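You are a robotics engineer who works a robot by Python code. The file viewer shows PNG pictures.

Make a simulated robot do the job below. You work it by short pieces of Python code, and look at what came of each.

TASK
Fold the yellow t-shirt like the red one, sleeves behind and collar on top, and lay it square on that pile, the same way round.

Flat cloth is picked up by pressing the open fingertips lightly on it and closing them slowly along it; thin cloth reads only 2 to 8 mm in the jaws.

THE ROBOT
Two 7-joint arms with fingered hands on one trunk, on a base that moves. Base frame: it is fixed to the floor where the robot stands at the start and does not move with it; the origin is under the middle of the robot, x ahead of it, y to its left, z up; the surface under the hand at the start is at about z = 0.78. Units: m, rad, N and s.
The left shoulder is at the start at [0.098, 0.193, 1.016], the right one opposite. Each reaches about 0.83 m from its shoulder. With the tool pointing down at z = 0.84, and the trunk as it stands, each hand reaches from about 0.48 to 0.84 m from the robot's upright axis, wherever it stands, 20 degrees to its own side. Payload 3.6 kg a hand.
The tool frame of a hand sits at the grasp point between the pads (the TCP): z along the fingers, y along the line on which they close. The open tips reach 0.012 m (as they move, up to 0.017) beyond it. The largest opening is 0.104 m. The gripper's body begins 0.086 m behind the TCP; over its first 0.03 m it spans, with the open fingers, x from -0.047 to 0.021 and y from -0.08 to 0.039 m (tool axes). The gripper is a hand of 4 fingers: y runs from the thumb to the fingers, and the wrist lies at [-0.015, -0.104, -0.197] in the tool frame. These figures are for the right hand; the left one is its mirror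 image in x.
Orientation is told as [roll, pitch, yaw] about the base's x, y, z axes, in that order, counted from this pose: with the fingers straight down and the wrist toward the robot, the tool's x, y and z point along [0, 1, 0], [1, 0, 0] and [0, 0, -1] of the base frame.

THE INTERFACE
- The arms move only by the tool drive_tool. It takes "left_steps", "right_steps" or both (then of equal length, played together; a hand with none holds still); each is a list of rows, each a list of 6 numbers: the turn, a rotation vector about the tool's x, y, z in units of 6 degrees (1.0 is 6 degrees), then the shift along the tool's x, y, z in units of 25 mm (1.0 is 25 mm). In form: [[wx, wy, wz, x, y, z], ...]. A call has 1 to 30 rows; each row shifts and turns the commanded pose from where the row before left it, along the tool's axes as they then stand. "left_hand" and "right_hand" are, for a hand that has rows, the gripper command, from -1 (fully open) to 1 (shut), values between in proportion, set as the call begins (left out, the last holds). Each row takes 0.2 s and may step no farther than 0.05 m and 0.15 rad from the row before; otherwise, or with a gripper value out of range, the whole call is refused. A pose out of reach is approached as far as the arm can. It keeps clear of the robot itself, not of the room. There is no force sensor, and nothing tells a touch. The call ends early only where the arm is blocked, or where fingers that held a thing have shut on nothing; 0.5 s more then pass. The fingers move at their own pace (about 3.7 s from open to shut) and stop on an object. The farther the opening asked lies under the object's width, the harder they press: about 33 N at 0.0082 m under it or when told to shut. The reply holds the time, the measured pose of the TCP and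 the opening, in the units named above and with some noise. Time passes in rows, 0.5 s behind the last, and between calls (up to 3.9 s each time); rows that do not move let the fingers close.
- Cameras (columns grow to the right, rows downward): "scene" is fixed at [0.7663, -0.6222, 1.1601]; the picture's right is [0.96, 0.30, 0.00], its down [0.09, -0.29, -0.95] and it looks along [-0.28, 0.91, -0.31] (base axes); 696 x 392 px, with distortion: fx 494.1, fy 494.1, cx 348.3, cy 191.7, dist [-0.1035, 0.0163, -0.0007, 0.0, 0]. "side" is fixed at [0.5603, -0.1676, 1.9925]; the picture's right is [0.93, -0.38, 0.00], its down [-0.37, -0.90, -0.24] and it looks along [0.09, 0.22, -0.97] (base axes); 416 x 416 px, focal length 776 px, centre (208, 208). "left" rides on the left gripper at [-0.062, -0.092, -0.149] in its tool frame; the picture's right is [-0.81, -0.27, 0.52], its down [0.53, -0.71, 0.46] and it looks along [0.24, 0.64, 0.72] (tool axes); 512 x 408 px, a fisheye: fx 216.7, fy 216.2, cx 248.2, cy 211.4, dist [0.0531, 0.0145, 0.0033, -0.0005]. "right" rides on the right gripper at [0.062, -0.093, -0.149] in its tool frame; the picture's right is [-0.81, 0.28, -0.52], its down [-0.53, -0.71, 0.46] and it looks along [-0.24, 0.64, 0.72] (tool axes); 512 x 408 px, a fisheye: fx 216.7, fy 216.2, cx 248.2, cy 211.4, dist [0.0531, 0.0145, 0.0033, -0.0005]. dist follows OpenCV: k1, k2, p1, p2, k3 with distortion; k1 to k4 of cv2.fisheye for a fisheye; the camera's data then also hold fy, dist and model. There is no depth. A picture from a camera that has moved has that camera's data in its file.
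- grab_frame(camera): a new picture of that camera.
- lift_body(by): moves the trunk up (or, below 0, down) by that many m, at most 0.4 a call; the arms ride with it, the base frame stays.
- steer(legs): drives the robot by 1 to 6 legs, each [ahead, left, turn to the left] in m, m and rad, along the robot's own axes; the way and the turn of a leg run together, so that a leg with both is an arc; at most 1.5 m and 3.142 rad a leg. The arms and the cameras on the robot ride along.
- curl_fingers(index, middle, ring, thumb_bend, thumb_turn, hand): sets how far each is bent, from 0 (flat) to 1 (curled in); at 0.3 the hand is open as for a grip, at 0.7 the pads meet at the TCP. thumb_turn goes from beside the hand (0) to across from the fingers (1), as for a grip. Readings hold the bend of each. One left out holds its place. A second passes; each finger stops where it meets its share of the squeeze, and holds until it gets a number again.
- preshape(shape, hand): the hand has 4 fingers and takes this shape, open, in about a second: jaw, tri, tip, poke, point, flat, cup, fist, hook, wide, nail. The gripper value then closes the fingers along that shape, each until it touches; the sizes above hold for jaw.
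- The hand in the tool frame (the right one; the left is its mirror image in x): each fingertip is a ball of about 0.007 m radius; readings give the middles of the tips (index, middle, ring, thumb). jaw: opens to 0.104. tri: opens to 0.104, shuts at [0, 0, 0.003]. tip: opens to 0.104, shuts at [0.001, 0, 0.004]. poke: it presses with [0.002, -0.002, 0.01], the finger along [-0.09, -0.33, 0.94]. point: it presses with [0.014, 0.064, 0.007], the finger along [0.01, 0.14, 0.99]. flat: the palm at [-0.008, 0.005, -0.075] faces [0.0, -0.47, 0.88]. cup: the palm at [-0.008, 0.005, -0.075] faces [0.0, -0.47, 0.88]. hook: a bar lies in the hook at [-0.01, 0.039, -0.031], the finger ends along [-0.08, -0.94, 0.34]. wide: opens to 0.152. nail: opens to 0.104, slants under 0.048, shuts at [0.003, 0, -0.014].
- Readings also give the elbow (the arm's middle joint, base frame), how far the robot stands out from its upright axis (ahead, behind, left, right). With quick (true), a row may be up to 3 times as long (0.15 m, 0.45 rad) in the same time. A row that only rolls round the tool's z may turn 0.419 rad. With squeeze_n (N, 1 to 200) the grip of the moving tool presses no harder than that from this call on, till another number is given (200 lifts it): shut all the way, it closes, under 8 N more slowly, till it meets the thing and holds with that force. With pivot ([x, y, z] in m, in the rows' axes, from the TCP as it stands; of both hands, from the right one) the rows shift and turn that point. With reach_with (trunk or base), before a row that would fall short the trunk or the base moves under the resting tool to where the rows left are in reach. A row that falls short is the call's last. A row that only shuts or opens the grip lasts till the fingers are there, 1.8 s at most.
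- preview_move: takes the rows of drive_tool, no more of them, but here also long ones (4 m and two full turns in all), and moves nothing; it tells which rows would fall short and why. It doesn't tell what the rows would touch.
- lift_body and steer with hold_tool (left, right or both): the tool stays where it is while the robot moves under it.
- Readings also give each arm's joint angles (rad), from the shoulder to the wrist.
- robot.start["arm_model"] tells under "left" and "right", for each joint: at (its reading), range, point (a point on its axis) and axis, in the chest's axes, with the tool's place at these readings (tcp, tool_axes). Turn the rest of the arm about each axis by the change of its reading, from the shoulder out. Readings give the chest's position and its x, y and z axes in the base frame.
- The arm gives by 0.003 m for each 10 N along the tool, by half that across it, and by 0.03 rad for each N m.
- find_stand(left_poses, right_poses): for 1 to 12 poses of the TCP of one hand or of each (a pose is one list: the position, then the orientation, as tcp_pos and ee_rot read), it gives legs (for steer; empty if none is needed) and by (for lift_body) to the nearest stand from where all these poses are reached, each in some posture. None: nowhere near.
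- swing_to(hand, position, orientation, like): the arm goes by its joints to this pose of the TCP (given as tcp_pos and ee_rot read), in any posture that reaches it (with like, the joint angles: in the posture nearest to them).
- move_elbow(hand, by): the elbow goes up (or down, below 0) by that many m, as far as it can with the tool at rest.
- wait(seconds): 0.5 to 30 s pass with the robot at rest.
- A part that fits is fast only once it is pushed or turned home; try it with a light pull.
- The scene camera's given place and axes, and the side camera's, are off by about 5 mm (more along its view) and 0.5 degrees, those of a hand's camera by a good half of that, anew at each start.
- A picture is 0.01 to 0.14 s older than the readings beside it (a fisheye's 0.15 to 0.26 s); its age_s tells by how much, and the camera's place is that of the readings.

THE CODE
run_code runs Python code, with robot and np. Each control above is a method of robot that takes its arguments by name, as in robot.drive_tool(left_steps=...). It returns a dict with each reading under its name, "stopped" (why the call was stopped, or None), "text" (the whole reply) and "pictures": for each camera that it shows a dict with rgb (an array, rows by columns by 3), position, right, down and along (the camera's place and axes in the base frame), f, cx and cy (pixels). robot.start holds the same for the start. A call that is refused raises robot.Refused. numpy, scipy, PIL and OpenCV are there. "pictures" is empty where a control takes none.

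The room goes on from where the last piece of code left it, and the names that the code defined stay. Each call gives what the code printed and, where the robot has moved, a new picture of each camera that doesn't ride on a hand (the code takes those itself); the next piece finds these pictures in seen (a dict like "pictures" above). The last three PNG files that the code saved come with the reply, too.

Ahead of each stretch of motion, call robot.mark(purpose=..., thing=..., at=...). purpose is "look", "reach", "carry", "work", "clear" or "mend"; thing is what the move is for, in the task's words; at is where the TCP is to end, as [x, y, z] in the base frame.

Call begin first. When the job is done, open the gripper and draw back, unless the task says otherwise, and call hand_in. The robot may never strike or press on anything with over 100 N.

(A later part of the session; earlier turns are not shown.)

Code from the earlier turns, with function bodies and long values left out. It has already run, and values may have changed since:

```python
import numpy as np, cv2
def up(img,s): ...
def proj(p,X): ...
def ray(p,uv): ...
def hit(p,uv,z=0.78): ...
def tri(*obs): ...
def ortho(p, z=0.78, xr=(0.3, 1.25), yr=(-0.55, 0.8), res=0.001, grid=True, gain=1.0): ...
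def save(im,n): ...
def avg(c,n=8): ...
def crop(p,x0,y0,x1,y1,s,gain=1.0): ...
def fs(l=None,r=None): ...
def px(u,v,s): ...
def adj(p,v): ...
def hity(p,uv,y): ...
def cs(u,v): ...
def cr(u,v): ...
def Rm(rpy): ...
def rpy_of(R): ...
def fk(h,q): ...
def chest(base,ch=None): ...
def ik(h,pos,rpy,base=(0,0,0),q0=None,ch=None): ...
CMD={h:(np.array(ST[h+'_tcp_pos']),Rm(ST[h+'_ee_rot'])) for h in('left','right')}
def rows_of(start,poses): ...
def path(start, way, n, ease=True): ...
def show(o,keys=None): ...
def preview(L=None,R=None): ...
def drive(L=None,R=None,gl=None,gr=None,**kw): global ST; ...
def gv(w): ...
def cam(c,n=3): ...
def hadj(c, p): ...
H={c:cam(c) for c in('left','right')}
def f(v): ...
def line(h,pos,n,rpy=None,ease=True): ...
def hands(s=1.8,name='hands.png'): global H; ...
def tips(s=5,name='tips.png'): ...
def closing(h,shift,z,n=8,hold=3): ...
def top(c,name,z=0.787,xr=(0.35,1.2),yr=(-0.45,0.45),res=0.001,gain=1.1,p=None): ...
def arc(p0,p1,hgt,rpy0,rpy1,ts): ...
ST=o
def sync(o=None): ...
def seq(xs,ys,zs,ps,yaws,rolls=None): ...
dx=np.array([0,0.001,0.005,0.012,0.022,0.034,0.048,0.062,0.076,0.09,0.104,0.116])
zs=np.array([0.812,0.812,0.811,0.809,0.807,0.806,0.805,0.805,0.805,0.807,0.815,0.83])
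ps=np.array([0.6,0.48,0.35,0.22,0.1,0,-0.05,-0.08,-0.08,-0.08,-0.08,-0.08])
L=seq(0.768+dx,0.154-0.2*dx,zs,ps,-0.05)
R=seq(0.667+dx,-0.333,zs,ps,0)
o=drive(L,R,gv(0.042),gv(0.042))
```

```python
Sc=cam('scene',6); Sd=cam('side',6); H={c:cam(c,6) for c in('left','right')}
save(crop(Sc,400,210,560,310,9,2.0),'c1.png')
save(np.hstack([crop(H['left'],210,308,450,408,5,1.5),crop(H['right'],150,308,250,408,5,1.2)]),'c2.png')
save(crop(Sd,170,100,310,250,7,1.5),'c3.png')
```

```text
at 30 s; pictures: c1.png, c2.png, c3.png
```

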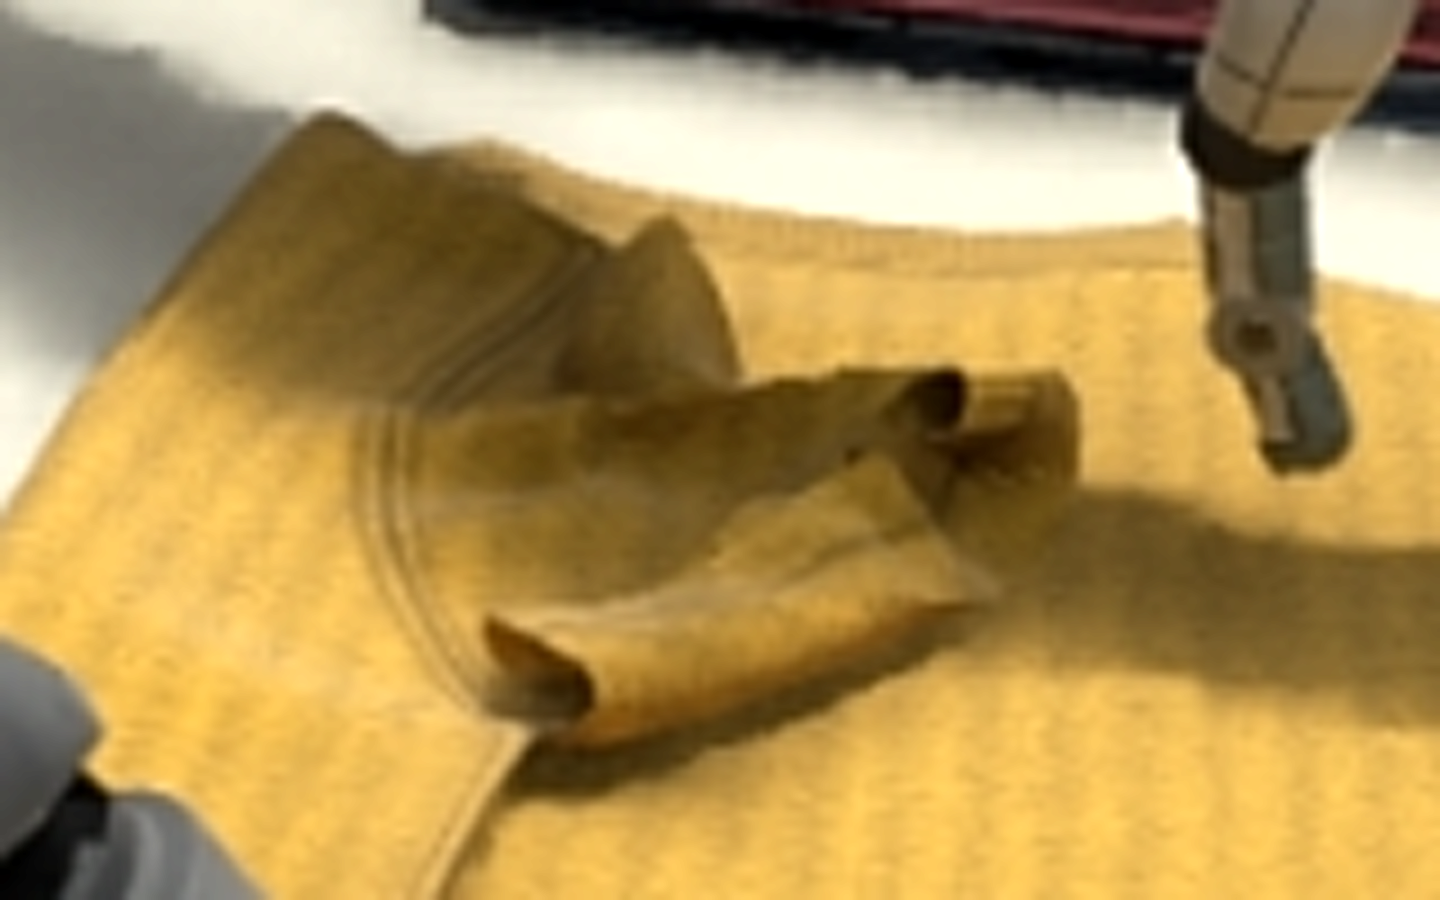

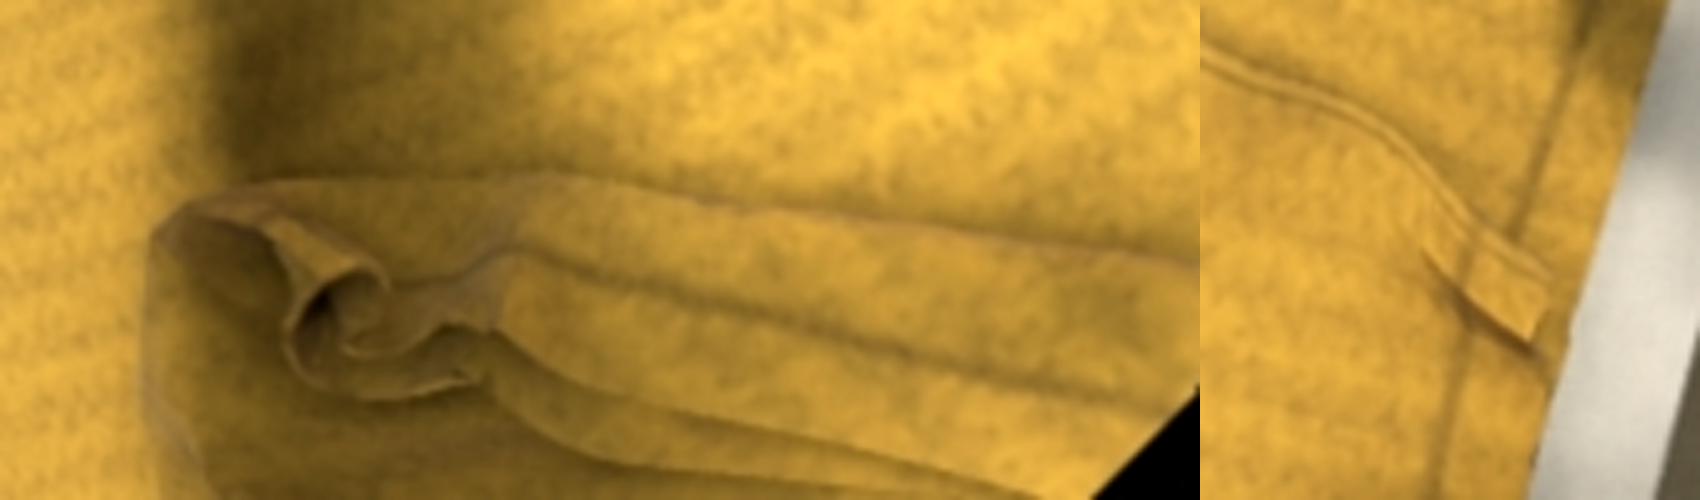

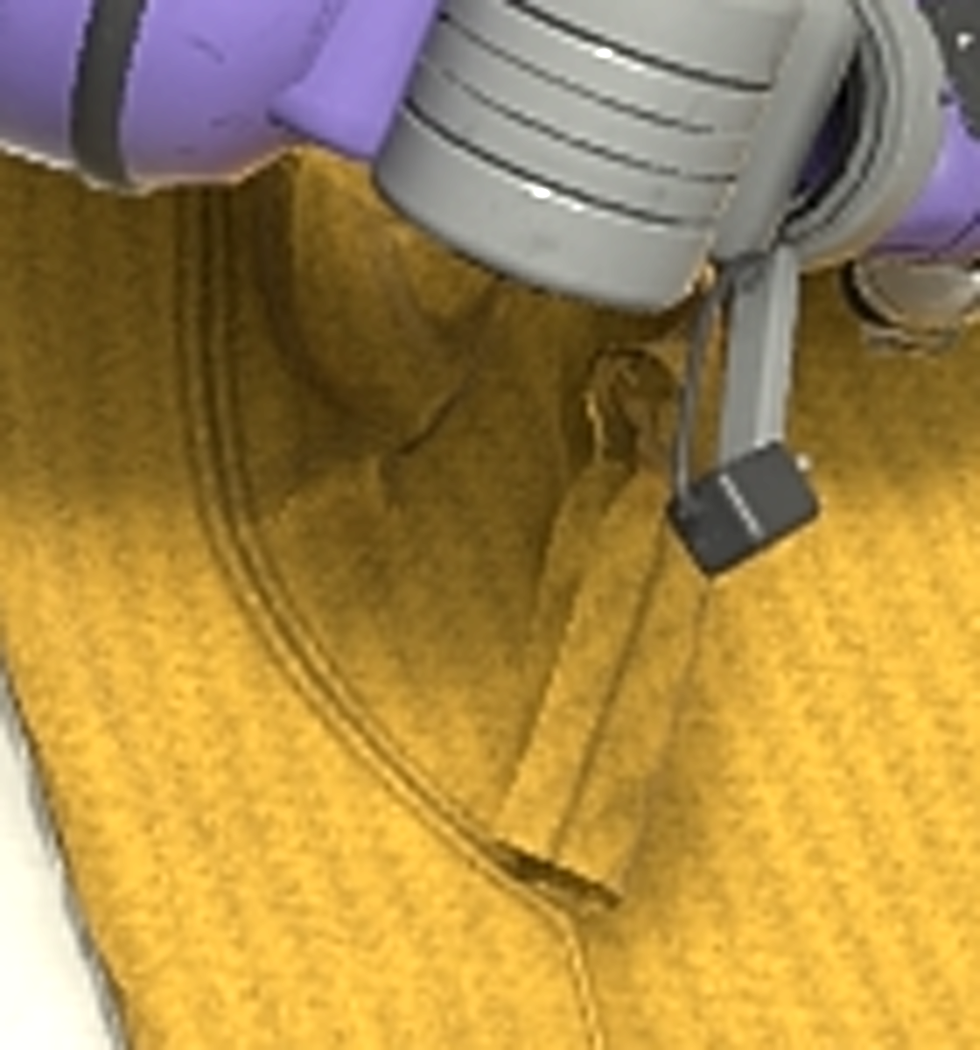

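```python
a=[ortho(p,0.80,(0.6,0.92),(0.0,0.34),0.0005,gain=g) for p,g in((Sd,1.5),(H['left'],1.5))]
save(np.hstack(a),'t2.png')
def c1(u,v): return np.array([400+(u+.5)/9-.5,210+(v+.5)/9-.5])
def c2(u,v): return np.array([210+(u+.5)/5-.5,308+(v+.5)/5-.5])
def c3(u,v): return np.array([170+(u+.5)/7-.5,100+(v+.5)/7-.5])
print('knot',tri((Sc,c1(935,400)),(H['left'],c2(335,310)),(Sd,c3(625,380))))
print('cuff corner',tri((Sc,c1(488,622)),(Sd,c3(495,845))))
print('pit',tri((Sc,c1(525,735)),(Sd,c3(565,920))))
```

```text
knot (array([0.79241777, 0.14996626, 0.81901034]), [array([-0.4,  0.3]), array([1.6, 4.6]), array([ 2.3, -1.2])])
cuff corner (array([0.72126732, 0.06355969, 0.80774416]), [array([-0.6,  0.1]), array([ 0.4, -0.3])])
pit (array([0.7302107 , 0.04341818, 0.79853218]), [array([-0.5,  0.1]), array([ 0.4, -0.3])])
at 30 s; pictures: t2.png
```

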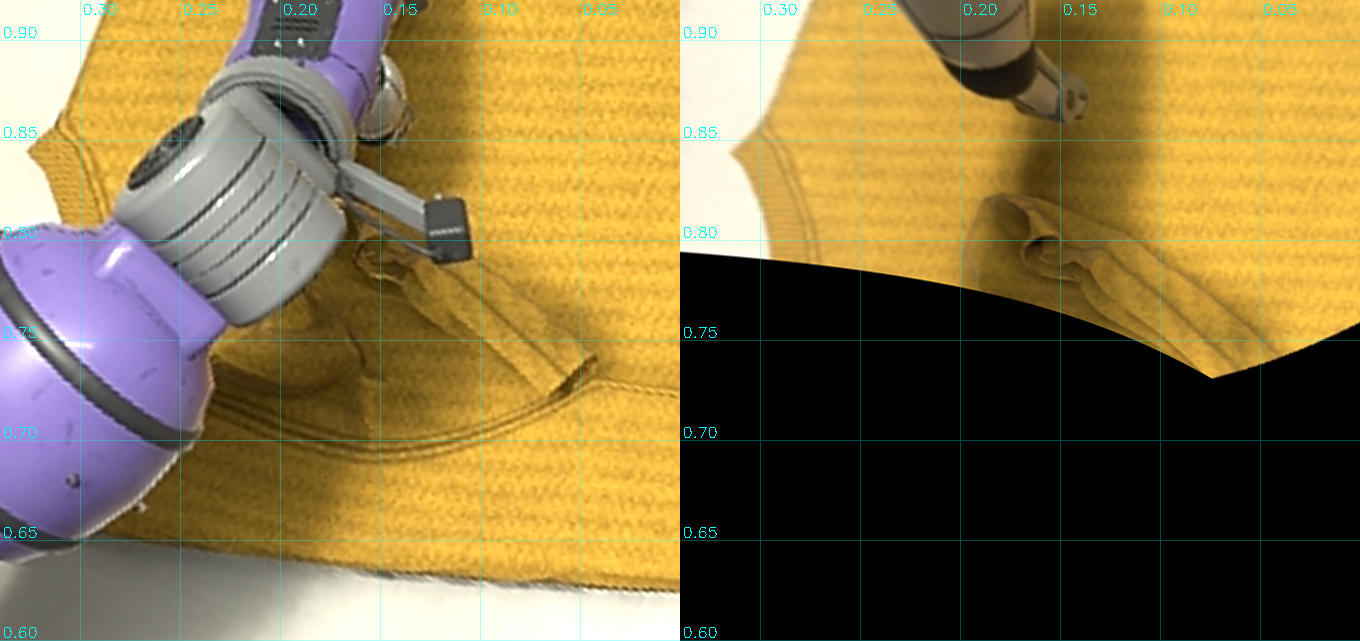

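```python
robot.mark(purpose='work',thing='smooth the near sleeve of the yellow t-shirt flat',at=[0.781,0.142,0.795])
yw=-0.45; d=np.array([np.cos(yw),np.sin(yw),0]); pin=np.array([0.726,0.170,0])
p0=pin+0.013*d
L=path(CMD['left'],[((0.82,0.145,0.858),(0,0,-0.2)),((p0[0]+0.004,p0[1],0.845),(0,0,yw)),((p0[0],p0[1],0.7945),(0,0,yw))],12)
print(preview(L))
o=drive(L,None,gv(0.013)); show(o,['stopped','left_tcp_pos','left_ee_rot','left_grip_width','left_fingertips'])
hands()
```

```text
every row is in reach
left fingertips at the last pose, as now bent (base frame): [[0.76, 0.147, 0.791], [0.768, 0.162, 0.791], [0.776, 0.177, 0.795], [0.712, 0.177, 0.792]]
stopped : None
left_tcp_pos : [0.7378, 0.1642, 0.7958]
left_ee_rot : [0.0, -0.007, -0.447]
left_grip_width : 0.0125
left_fingertips : [[-0.0061, 0.0134, 0.0044], [0.0111, 0.0128, 0.0032], [0.0279, 0.0137, 0.0003], [-0.0002, -0.0145, 0.0027]]
at 33 s; pictures: scene, side, hands.png
```

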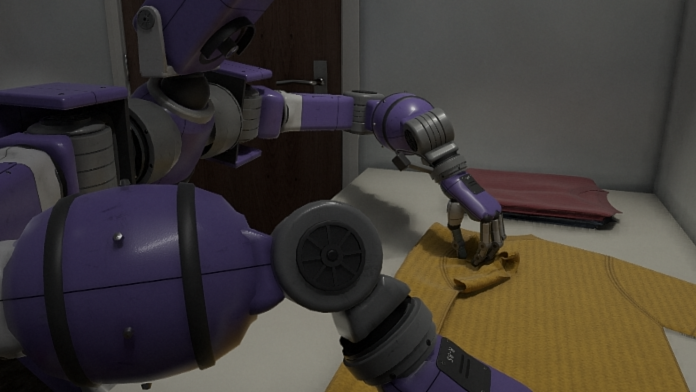

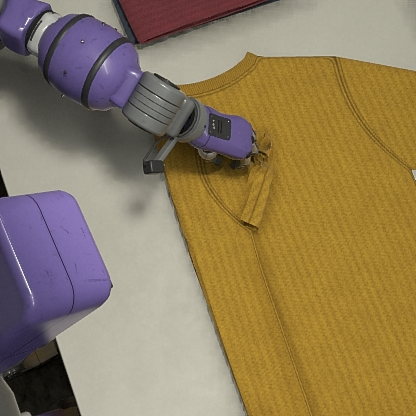

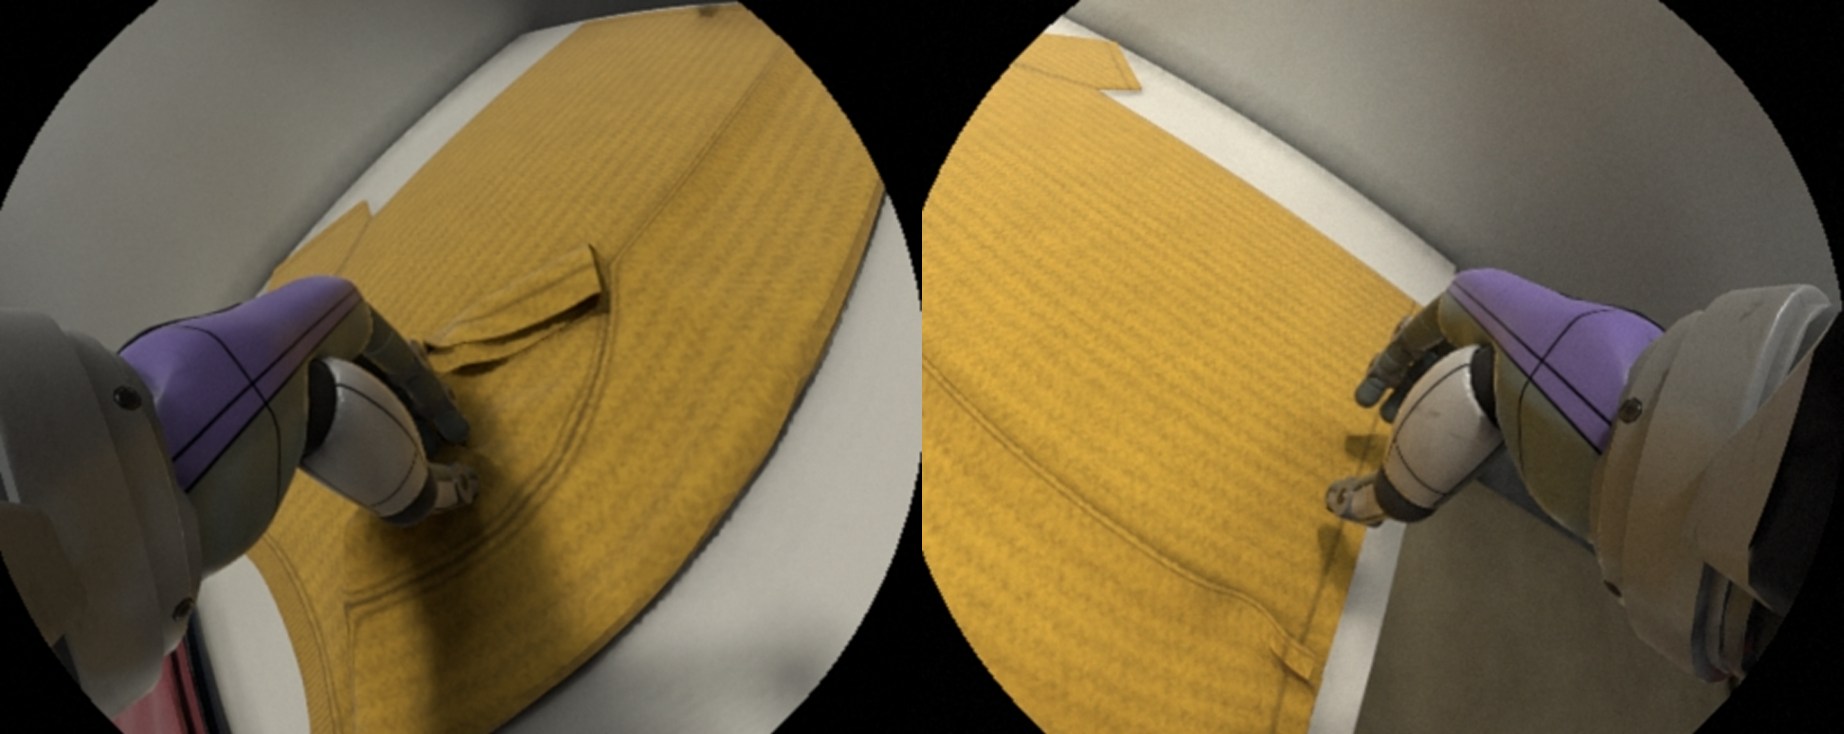

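```python
n=16; L=[]
for i in range(1,n+1):
    s=0.013+0.046*i/n; p=pin+s*d; p[2]=0.7943+0.03*(s-0.013)+0.0003
    L.append((p,Rm((0,-0.03,yw))))
L+=[L[-1]]
o=drive(L,None,-1); show(o,['stopped','left_tcp_pos','left_ee_rot','left_grip_width','left_fingertips'])
hands(); Sc=cam('scene',4); save(crop(Sc,400,210,600,310,7,2.0),'c1.png')
```

```text
stopped : None
left_tcp_pos : [0.7796, 0.1439, 0.7963]
left_ee_rot : [0.0, -0.032, -0.447]
left_grip_width : 0.1011
left_fingertips : [[-0.0062, 0.0567, 0.003], [0.0111, 0.0592, 0.0049], [0.027, 0.0593, -0.0001], [0.0008, -0.0601, 0.0006]]
at 37 s; pictures: scene, side, hands.png, c1.png
```

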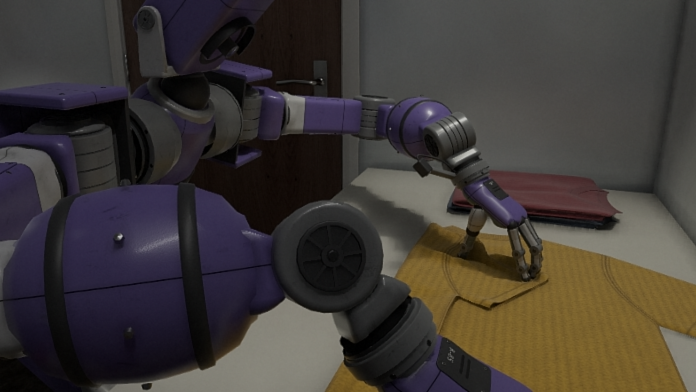

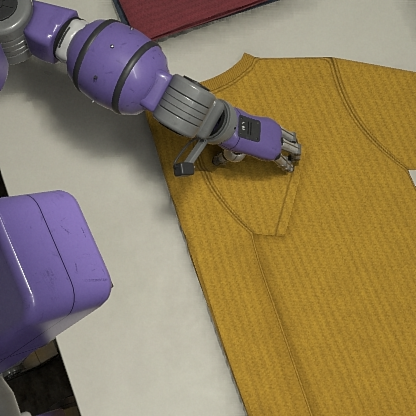

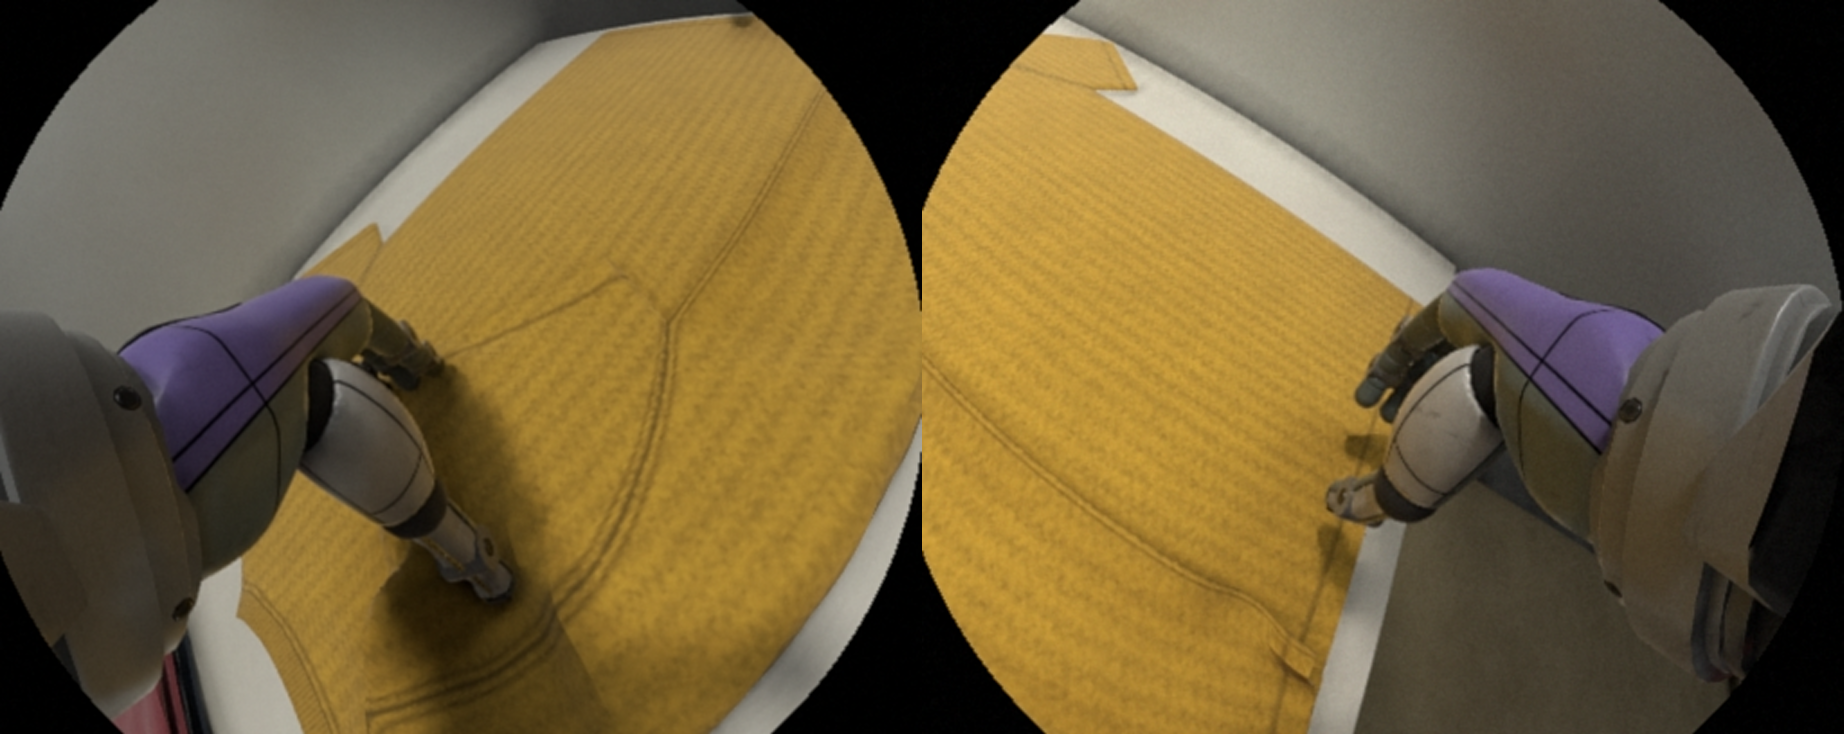

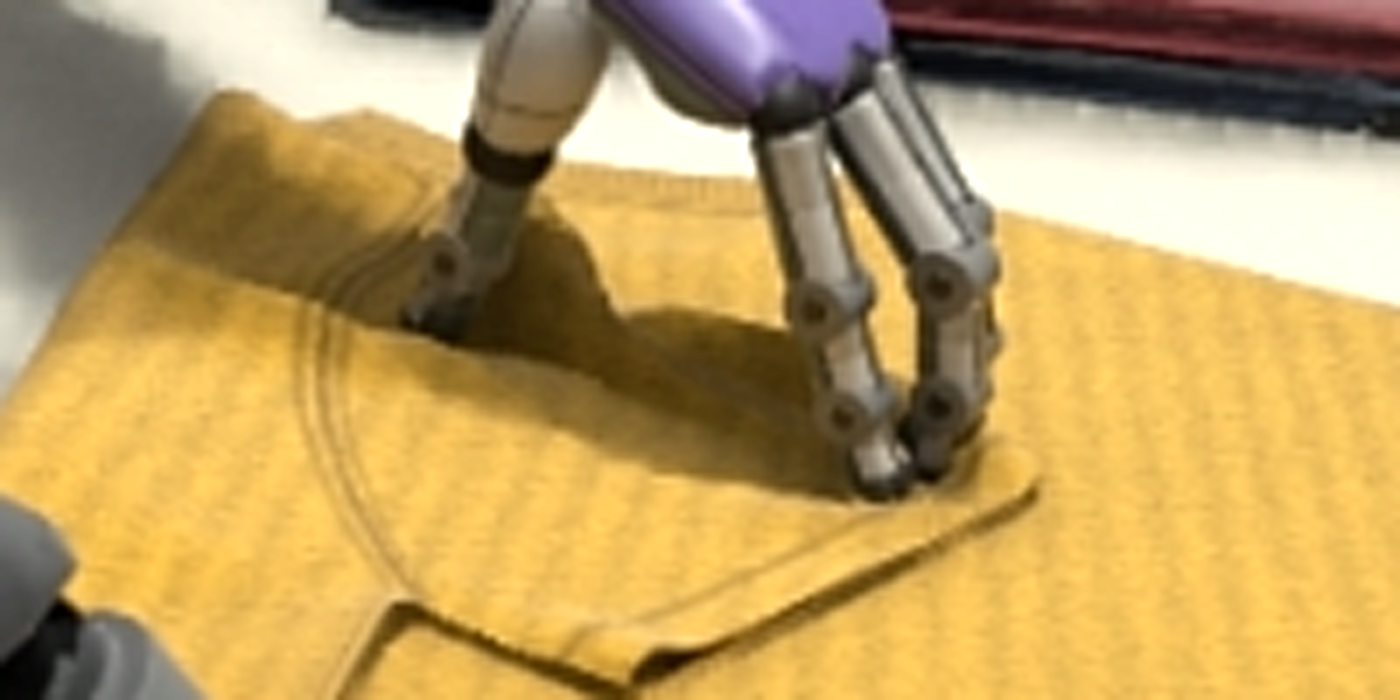

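```python
top('side','t.png')
save(np.hstack([ortho(H[c],0.787,(0.55,1.2),(-0.42,0.42),0.001,gain=1.1) for c in('left','right')]),'t2.png')
q0={h:np.array(ST[h+'_joint angles']) for h in('left','right')}
for b in [(0.26,-0.01,-0.22),(0.26,-0.03,-0.3),(0.27,-0.05,-0.3)]:
    print(b)
    for h,pos,rpy in [('left',(1.065,0.125,0.793),(0,0,-0.3)),('left',(0.76,0.13,0.812),(0,-0.7,0.0)),('right',(0.955,-0.345,0.793),(0,0,0)),('right',(0.83,-0.345,0.812),(0,-0.7,0)),
                      ('left',(0.85,-0.33,0.795),(0,0,-1.57)),('right',(0.645,-0.33,0.795),(0,0,-1.57))]:
        print(h,pos,rpy,ik(h,pos,rpy,b,q0[h]))
```

```text
(0.26, -0.01, -0.22)
left (1.065, 0.125, 0.793) (0, 0, -0.3) {'err': 0.0001, 'q': array([ 2.07,  0.63, -1.31,  0.83,  1.29, -0.97,  0.12]), 'elbow': array([0.693, 0.255, 0.983]), 'wrist': array([0.97, 0.17, 0.99])}
left (0.76, 0.13, 0.812) (0, -0.7, 0.0) {'err': 0.0489, 'q': array([ 1.48,  1.25, -1.62,  2.48, -0.65, -1.53,  1.82]), 'elbow': array([0.549, 0.417, 0.931]), 'wrist': array([0.575, 0.143, 0.841])}
right (0.955, -0.345, 0.793) (0, 0, 0) {'err': 0.0001, 'q': array([ 2.13,  0.51, -1.48,  0.99, -1.85,  0.95, -2.82]), 'elbow': array([ 0.565, -0.405,  0.993]), 'wrist': array([ 0.851, -0.36 ,  0.99 ])}
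right (0.83, -0.345, 0.812) (0, -0.7, 0) {'err': 0.0002, 'q': array([ 0.95,  0.75, -0.32,  2.05, -2.83,  0.73, -2.61]), 'elbow': array([ 0.362, -0.44 ,  0.799]), 'wrist': array([ 0.623, -0.36 ,  0.896])}
left (0.85, -0.33, 0.795) (0, 0, -1.57) {'err': 0.0015, 'q': array([ 2.1 , -0.35, -1.08,  0.28,  1.5 , -1.14, -0.86]), 'elbow': array([ 0.646, -0.033,  0.997]), 'wrist': array([ 0.863, -0.224,  0.992])}
right (0.645, -0.33, 0.795) (0, 0, -1.57) {'err': 0.0001, 'q': array([ 2.38,  0.82, -1.84,  2.23, -1.84,  1.98, -0.43]), 'elbow': array([ 0.492, -0.475,  1.046]), 'wrist': array([ 0.63 , -0.226,  0.992])}
(0.26, -0.03, -0.3)
left (1.065, 0.125, 0.793) (0, 0, -0.3) {'err': 0.0001, 'q': array([ 2.04,  0.82, -1.3 ,  0.94,  1.32, -0.97,  0.12]), 'elbow': array([0.693, 0.256, 0.983]), 'wrist': array([0.97, 0.17, 0.99])}
left (0.76, 0.13, 0.812) (0, -0.7, 0.0) {'err': 0.0548, 'q': array([ 1.5 ,  1.52, -1.76,  2.48, -0.81, -1.38,  2.07]), 'elbow': array([0.53 , 0.413, 0.983]), 'wrist': array([0.575, 0.169, 0.833])}
right (0.955, -0.345, 0.793) (0, 0, 0) {'err': 0.0001, 'q': array([ 2.13,  0.33, -1.48,  0.89, -1.86,  0.95, -2.83]), 'elbow': array([ 0.564, -0.404,  0.993]), 'wrist': array([ 0.85, -0.36,  0.99])}
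right (0.83, -0.345, 0.812) (0, -0.7, 0) {'err': 0.0003, 'q': array([ 1.  ,  0.5 , -0.33,  2.03, -2.83,  0.82, -2.82]), 'elbow': array([ 0.371, -0.413,  0.764]), 'wrist': array([ 0.623, -0.36 ,  0.896])}
left (0.85, -0.33, 0.795) (0, 0, -1.57) {'err': 0.0002, 'q': array([ 2.03,  0.  , -1.2 ,  0.81,  1.51, -1.14, -0.58]), 'elbow': array([0.697, 0.009, 0.967]), 'wrist': array([ 0.865, -0.225,  0.992])}
right (0.645, -0.33, 0.795) (0, 0, -1.57) {'err': 0.0001, 'q': array([ 2.36,  0.64, -1.82,  2.16, -1.8 ,  1.98, -0.4 ]), 'elbow': array([ 0.5  , -0.479,  1.048]), 'wrist': array([ 0.63 , -0.226,  0.992])}
(0.27, -0.05, -0.3)
left (1.065, 0.125, 0.793) (0, 0, -0.3) {'err': 0.0001, 'q': array([ 2.03,  0.89, -1.3 ,  1.01,  1.33, -0.97,  0.12]), 'elbow': array([0.693, 0.255, 0.983]), 'wrist': array([0.97, 0.17, 0.99])}
left (0.76, 0.13, 0.812) (0, -0.7, 0.0) {'err': 0.056, 'q': array([ 1.53,  1.65, -1.85,  2.48, -0.91, -1.27,  2.19]), 'elbow': array([0.51 , 0.405, 1.008]), 'wrist': array([0.573, 0.183, 0.834])}
right (0.955, -0.345, 0.793) (0, 0, 0) {'err': 0.0001, 'q': array([ 2.14,  0.36, -1.51,  1.01, -1.91,  0.96, -2.71]), 'elbow': array([ 0.57 , -0.431,  0.994]), 'wrist': array([ 0.851, -0.36 ,  0.99 ])}
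right (0.83, -0.345, 0.812) (0, -0.7, 0) {'err': 0.0027, 'q': array([ 0.93,  0.35, -0.24,  2.08, -2.83,  0.9 , -2.97]), 'elbow': array([ 0.381, -0.392,  0.74 ]), 'wrist': array([ 0.623, -0.364,  0.896])}
left (0.85, -0.33, 0.795) (0, 0, -1.57) {'err': 0.0001, 'q': array([ 2.01,  0.11, -1.24,  1.  ,  1.52, -1.13, -0.49]), 'elbow': array([0.717, 0.021, 0.961]), 'wrist': array([ 0.865, -0.225,  0.992])}
right (0.645, -0.33, 0.795) (0, 0, -1.57) {'err': 0.0001, 'q': array([ 2.38,  0.59, -1.83,  2.19, -1.75,  1.98, -0.31]), 'elbow': array([ 0.522, -0.487,  1.053]), 'wrist': array([ 0.63 , -0.226,  0.992])}
at 37 s; pictures: t.png, t2.png
```

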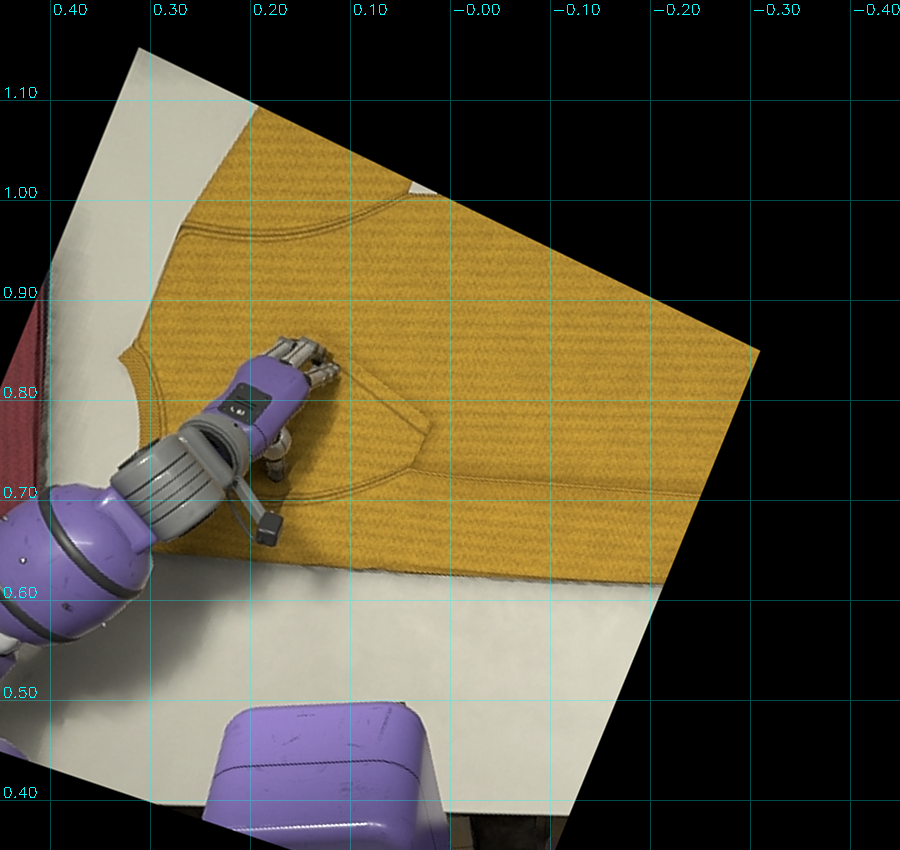

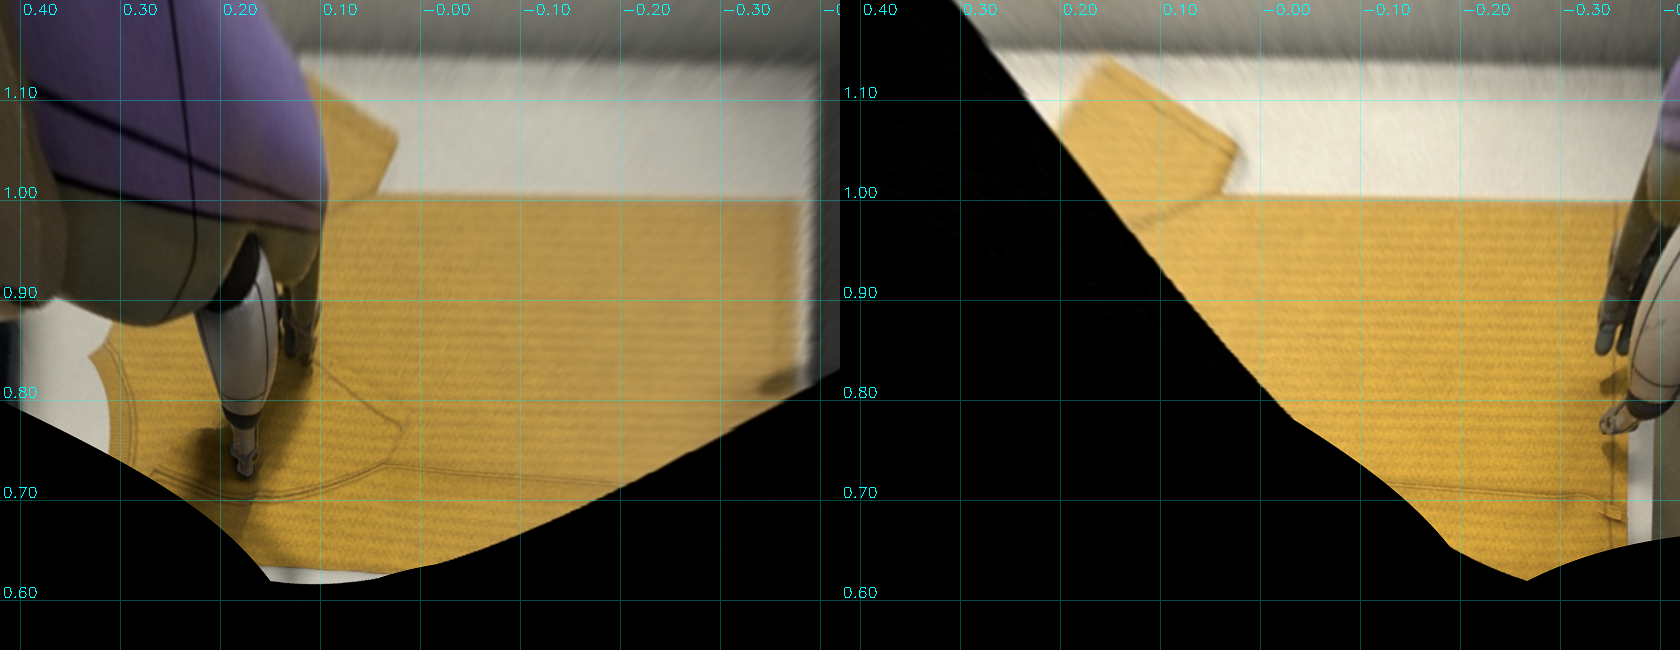

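```python
robot.mark(purpose='reach',thing='far sleeve and far hem corner of the yellow t-shirt',at=[1.062,0.125,0.793])
L=path(CMD['left'],[((0.785,0.142,0.83),(0,-0.03,-0.43)),((0.92,0.13,0.86),(0,-0.05,-0.33))],10)
R=path(CMD['right'],[((0.88,-0.342,0.84),(0,-0.03,0))],10)
print(preview(L,R))
o=drive(L,R,gv(0.042),gv(0.038))
o=robot.steer(legs=[[0.067,-0.02,-0.28]],hold_tool='both'); ST=o; print(o['text']); sync()
hands()
```

```text
every row is in reach
left fingertips at the last pose, as now bent (base frame): [[0.972, 0.106, 0.86], [0.98, 0.121, 0.859], [0.985, 0.136, 0.863], [0.863, 0.149, 0.856]]
right fingertips at the last pose, as now bent (base frame): [[0.908, -0.336, 0.837], [0.908, -0.353, 0.837], [0.908, -0.37, 0.841], [0.851, -0.342, 0.836]]
clock: 42.7
left_tcp_pos: [0.92, 0.1257, 0.8605]
left_ee_rot: [0.0, -0.054, -0.337]
left_grip_width: 0.0403
left_shape: jaw
left_bend: [0.54, 0.54, 0.54, 0.55, 1.0]
left_fingertips: [[-0.0059, 0.0286, 0.004], [0.0116, 0.0277, 0.0038], [0.0269, 0.0289, -0.0001], [0.0001, -0.0279, 0.0028]]
left_joint angles: [2.091, 1.25, -1.3, 1.801, 1.216, -1.114, 0.55]
left_elbow: [0.603, 0.368, 1.008]
right_tcp_pos: [0.8773, -0.3462, 0.8405]
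right_ee_rot: [0.005, -0.031, -0.007]
right_grip_width: 0.0372
right_shape: jaw
right_bend: [0.55, 0.55, 0.56, 0.55, 1.0]
right_fingertips: [[0.0057, 0.0259, 0.004], [-0.0108, 0.0255, 0.0042], [-0.0278, 0.0267, -0.0004], [-0.0001, -0.0268, 0.0033]]
right_joint angles: [2.211, 0.653, -1.499, 1.45, -1.946, 1.052, -2.538]
right_elbow: [0.501, -0.476, 1.016]
trunk travel left (down, up): [-0.243, 0.293]
robot x, y, heading: [0.2597, -0.0293, -0.283]
stands out: [0.75, 0.29, 0.55, 0.43]
chest position: [0.3326, -0.0526, 1.0279]
chest axes: [[0.7653, -0.2244, -0.6033], [0.2815, 0.9596, 0.0001], [0.5789, -0.1699, 0.7975]]
at 43 s; pictures: scene, side, hands.png
```

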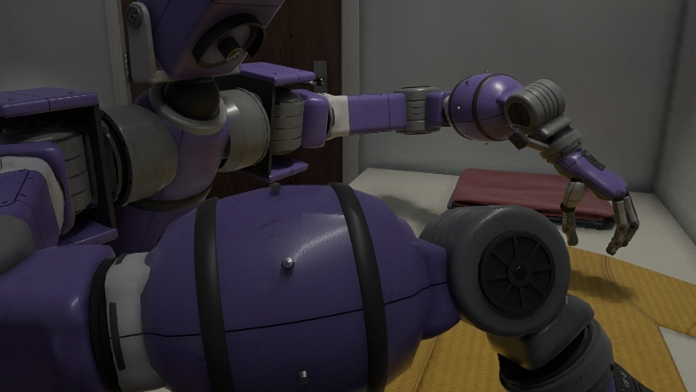

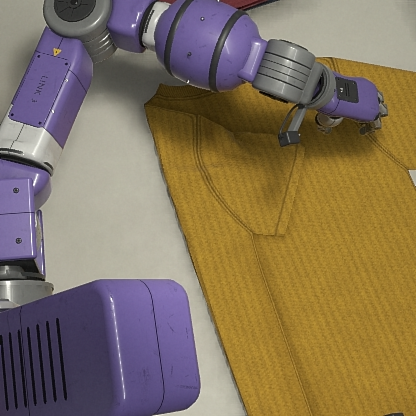

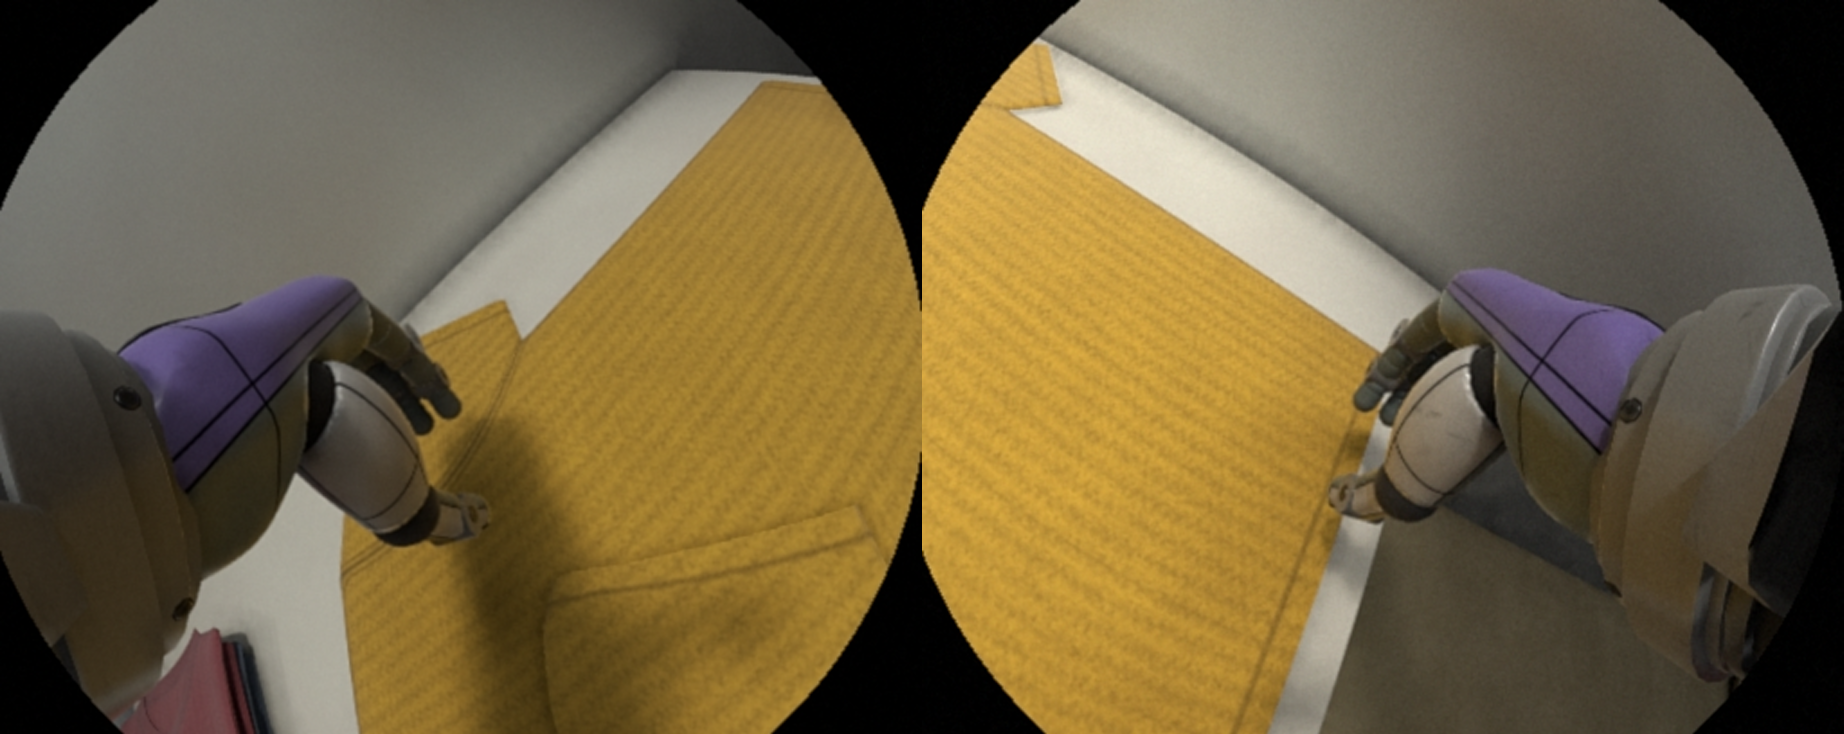

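```python
top('side','t.png')
save(np.hstack([ortho(H[c],0.787,(0.6,1.2),(-0.42,0.42),0.001,gain=1.1) for c in('left','right')]),'t2.png')
for n,uv in [('pit',(523,342)),('slbot',(504,300)),('hemF',(763,82)),('wall',(500,222)),('wall',(420,300))]: print(n,np.round(hit(H['left'],px(*uv,1.8),0.787 if n!='wall' else 0.7825),4))
for n,uv in [('pit',(1010,110)),('slbot',(1063,103)),('sltop',(1045,43)),('edge',(1370,346)),('hem',(1320,570))]: print(n,np.round(hit(H['right'],px(uv[0]-922,uv[1],1.8),0.787),4))
```

```text
pit [1.0065 0.0438 0.787 ]
slbot [1.0553 0.0214 0.787 ]
hemF [ 0.9988 -0.3696  0.787 ]
wall [ 1.1533 -0.0588  0.7825]
wall [1.1571 0.0632 0.7825]
pit [1.0093 0.0377 0.787 ]
slbot [1.0567 0.02   0.787 ]
sltop [1.1441 0.1585 0.787 ]
edge [ 0.9997 -0.3483  0.787 ]
hem [ 0.8291 -0.3672  0.787 ]
at 43 s; pictures: t.png, t2.png
```

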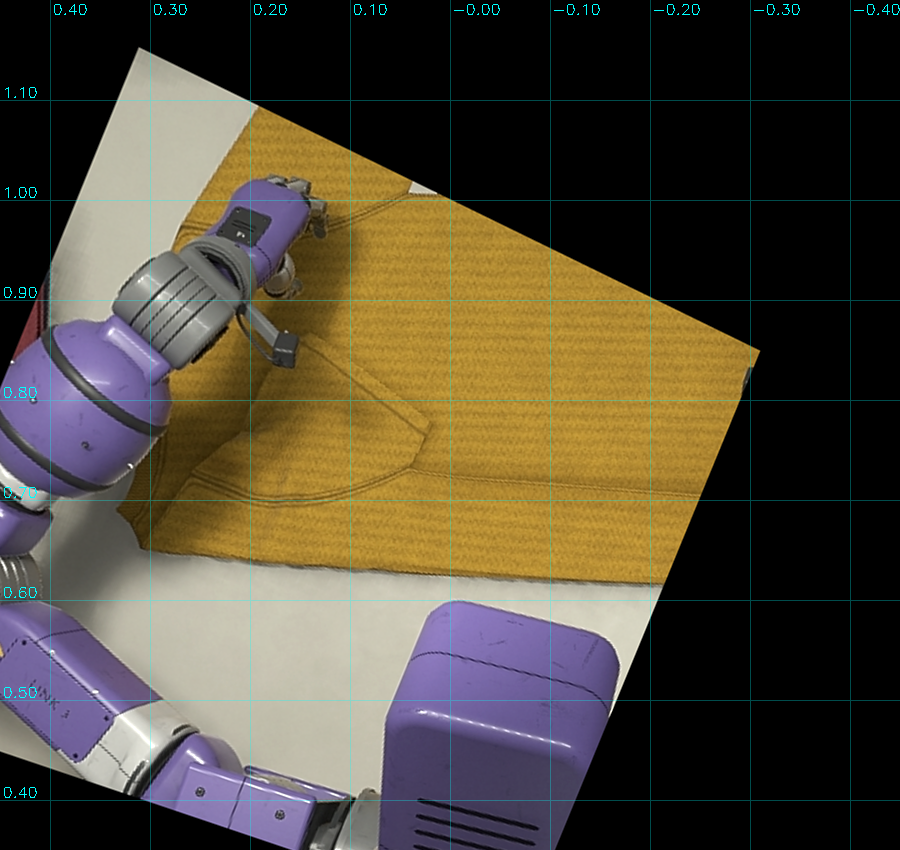

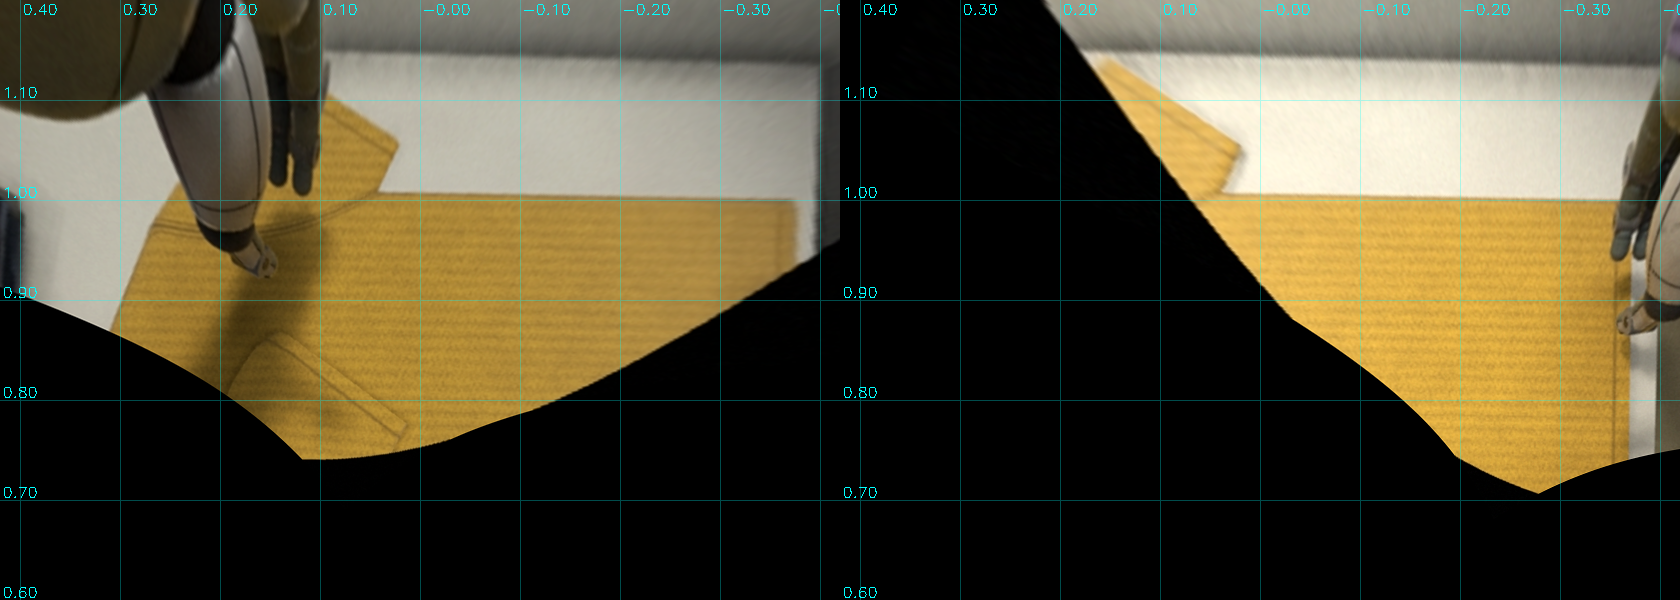

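```python
L=path(CMD['left'],[((1.045,0.128,0.835),(0,0,-0.3)),((1.066,0.128,0.803),(0,0,-0.3))],9)
R=path(CMD['right'],[((0.952,-0.341,0.825),(0,0,0)),((0.965,-0.340,0.803),(0,0,0))],9)
L+=path(L[-1],[((1.066,0.128,0.7915),(0,0,-0.3))],3); R+=path(R[-1],[((0.965,-0.340,0.7915),(0,0,0))],3)
t=preview(L,R); print(t)
assert 'every row' in t
o=drive(L,R); show(o,['stopped','left_tcp_pos','left_ee_rot','left_fingertips','right_tcp_pos','right_ee_rot','right_fingertips'])
hands()
if not o['stopped'] and 0.7925<o['left_tcp_pos'][2]<0.7955 and 0.7925<o['right_tcp_pos'][2]<0.7955:
    o=drive(closing('left',-0.019,0.792,7,3),closing('right',-0.017,0.792,7,3),1,1); show(o)
    hands(name='hands2.png')
```

```text
every row is in reach
left fingertips at the last pose, as now bent (base frame): [[1.091, 0.114, 0.787], [1.096, 0.131, 0.787], [1.102, 0.146, 0.791], [1.039, 0.137, 0.788]]
right fingertips at the last pose, as now bent (base frame): [[0.991, -0.334, 0.788], [0.991, -0.351, 0.788], [0.992, -0.368, 0.792], [0.938, -0.34, 0.789]]
stopped : None
left_tcp_pos : [1.0662, 0.1282, 0.7934]
left_ee_rot : [-0.002, -0.005, -0.302]
left_fingertips : [[-0.0059, 0.0286, 0.004], [0.0111, 0.0288, 0.0029], [0.0269, 0.0289, -0.0001], [0.0001, -0.0286, 0.0026]]
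right_tcp_pos : [0.9654, -0.3403, 0.7934]
right_ee_rot : [0.0, -0.004, 0.002]
right_fingertips : [[0.0057, 0.0259, 0.004], [-0.0108, 0.0255, 0.0042], [-0.0278, 0.0267, -0.0004], [-0.0001, -0.0268, 0.0033]]
stopped : None
clock : 48.5
left_tcp_pos : [1.0479, 0.1341, 0.794]
left_ee_rot : [-0.002, -0.005, -0.302]
left_grip_width : 0.0
left_fingertips : [[-0.0069, 0.0035, 0.0038], [0.0127, 0.0003, 0.0037], [0.0267, 0.0002, 0.0], [0.0001, -0.0108, 0.0042]]
left_elbow : [0.678, 0.272, 0.982]
right_tcp_pos : [0.9482, -0.3391, 0.7944]
right_ee_rot : [0.002, -0.005, 0.004]
right_grip_width : 0.0
right_fingertips : [[0.0076, 0.0029, 0.0037], [-0.0101, 0.0054, 0.0055], [-0.0277, 0.0004, 0.0003], [-0.0012, -0.0066, 0.0041]]
right_elbow : [0.559, -0.407, 0.995]
robot x, y, heading : [0.2597, -0.0293, -0.283]
chest position : [0.3318, -0.0523, 1.0287]
at 49 s; pictures: scene, side, hands.png, hands2.png
```

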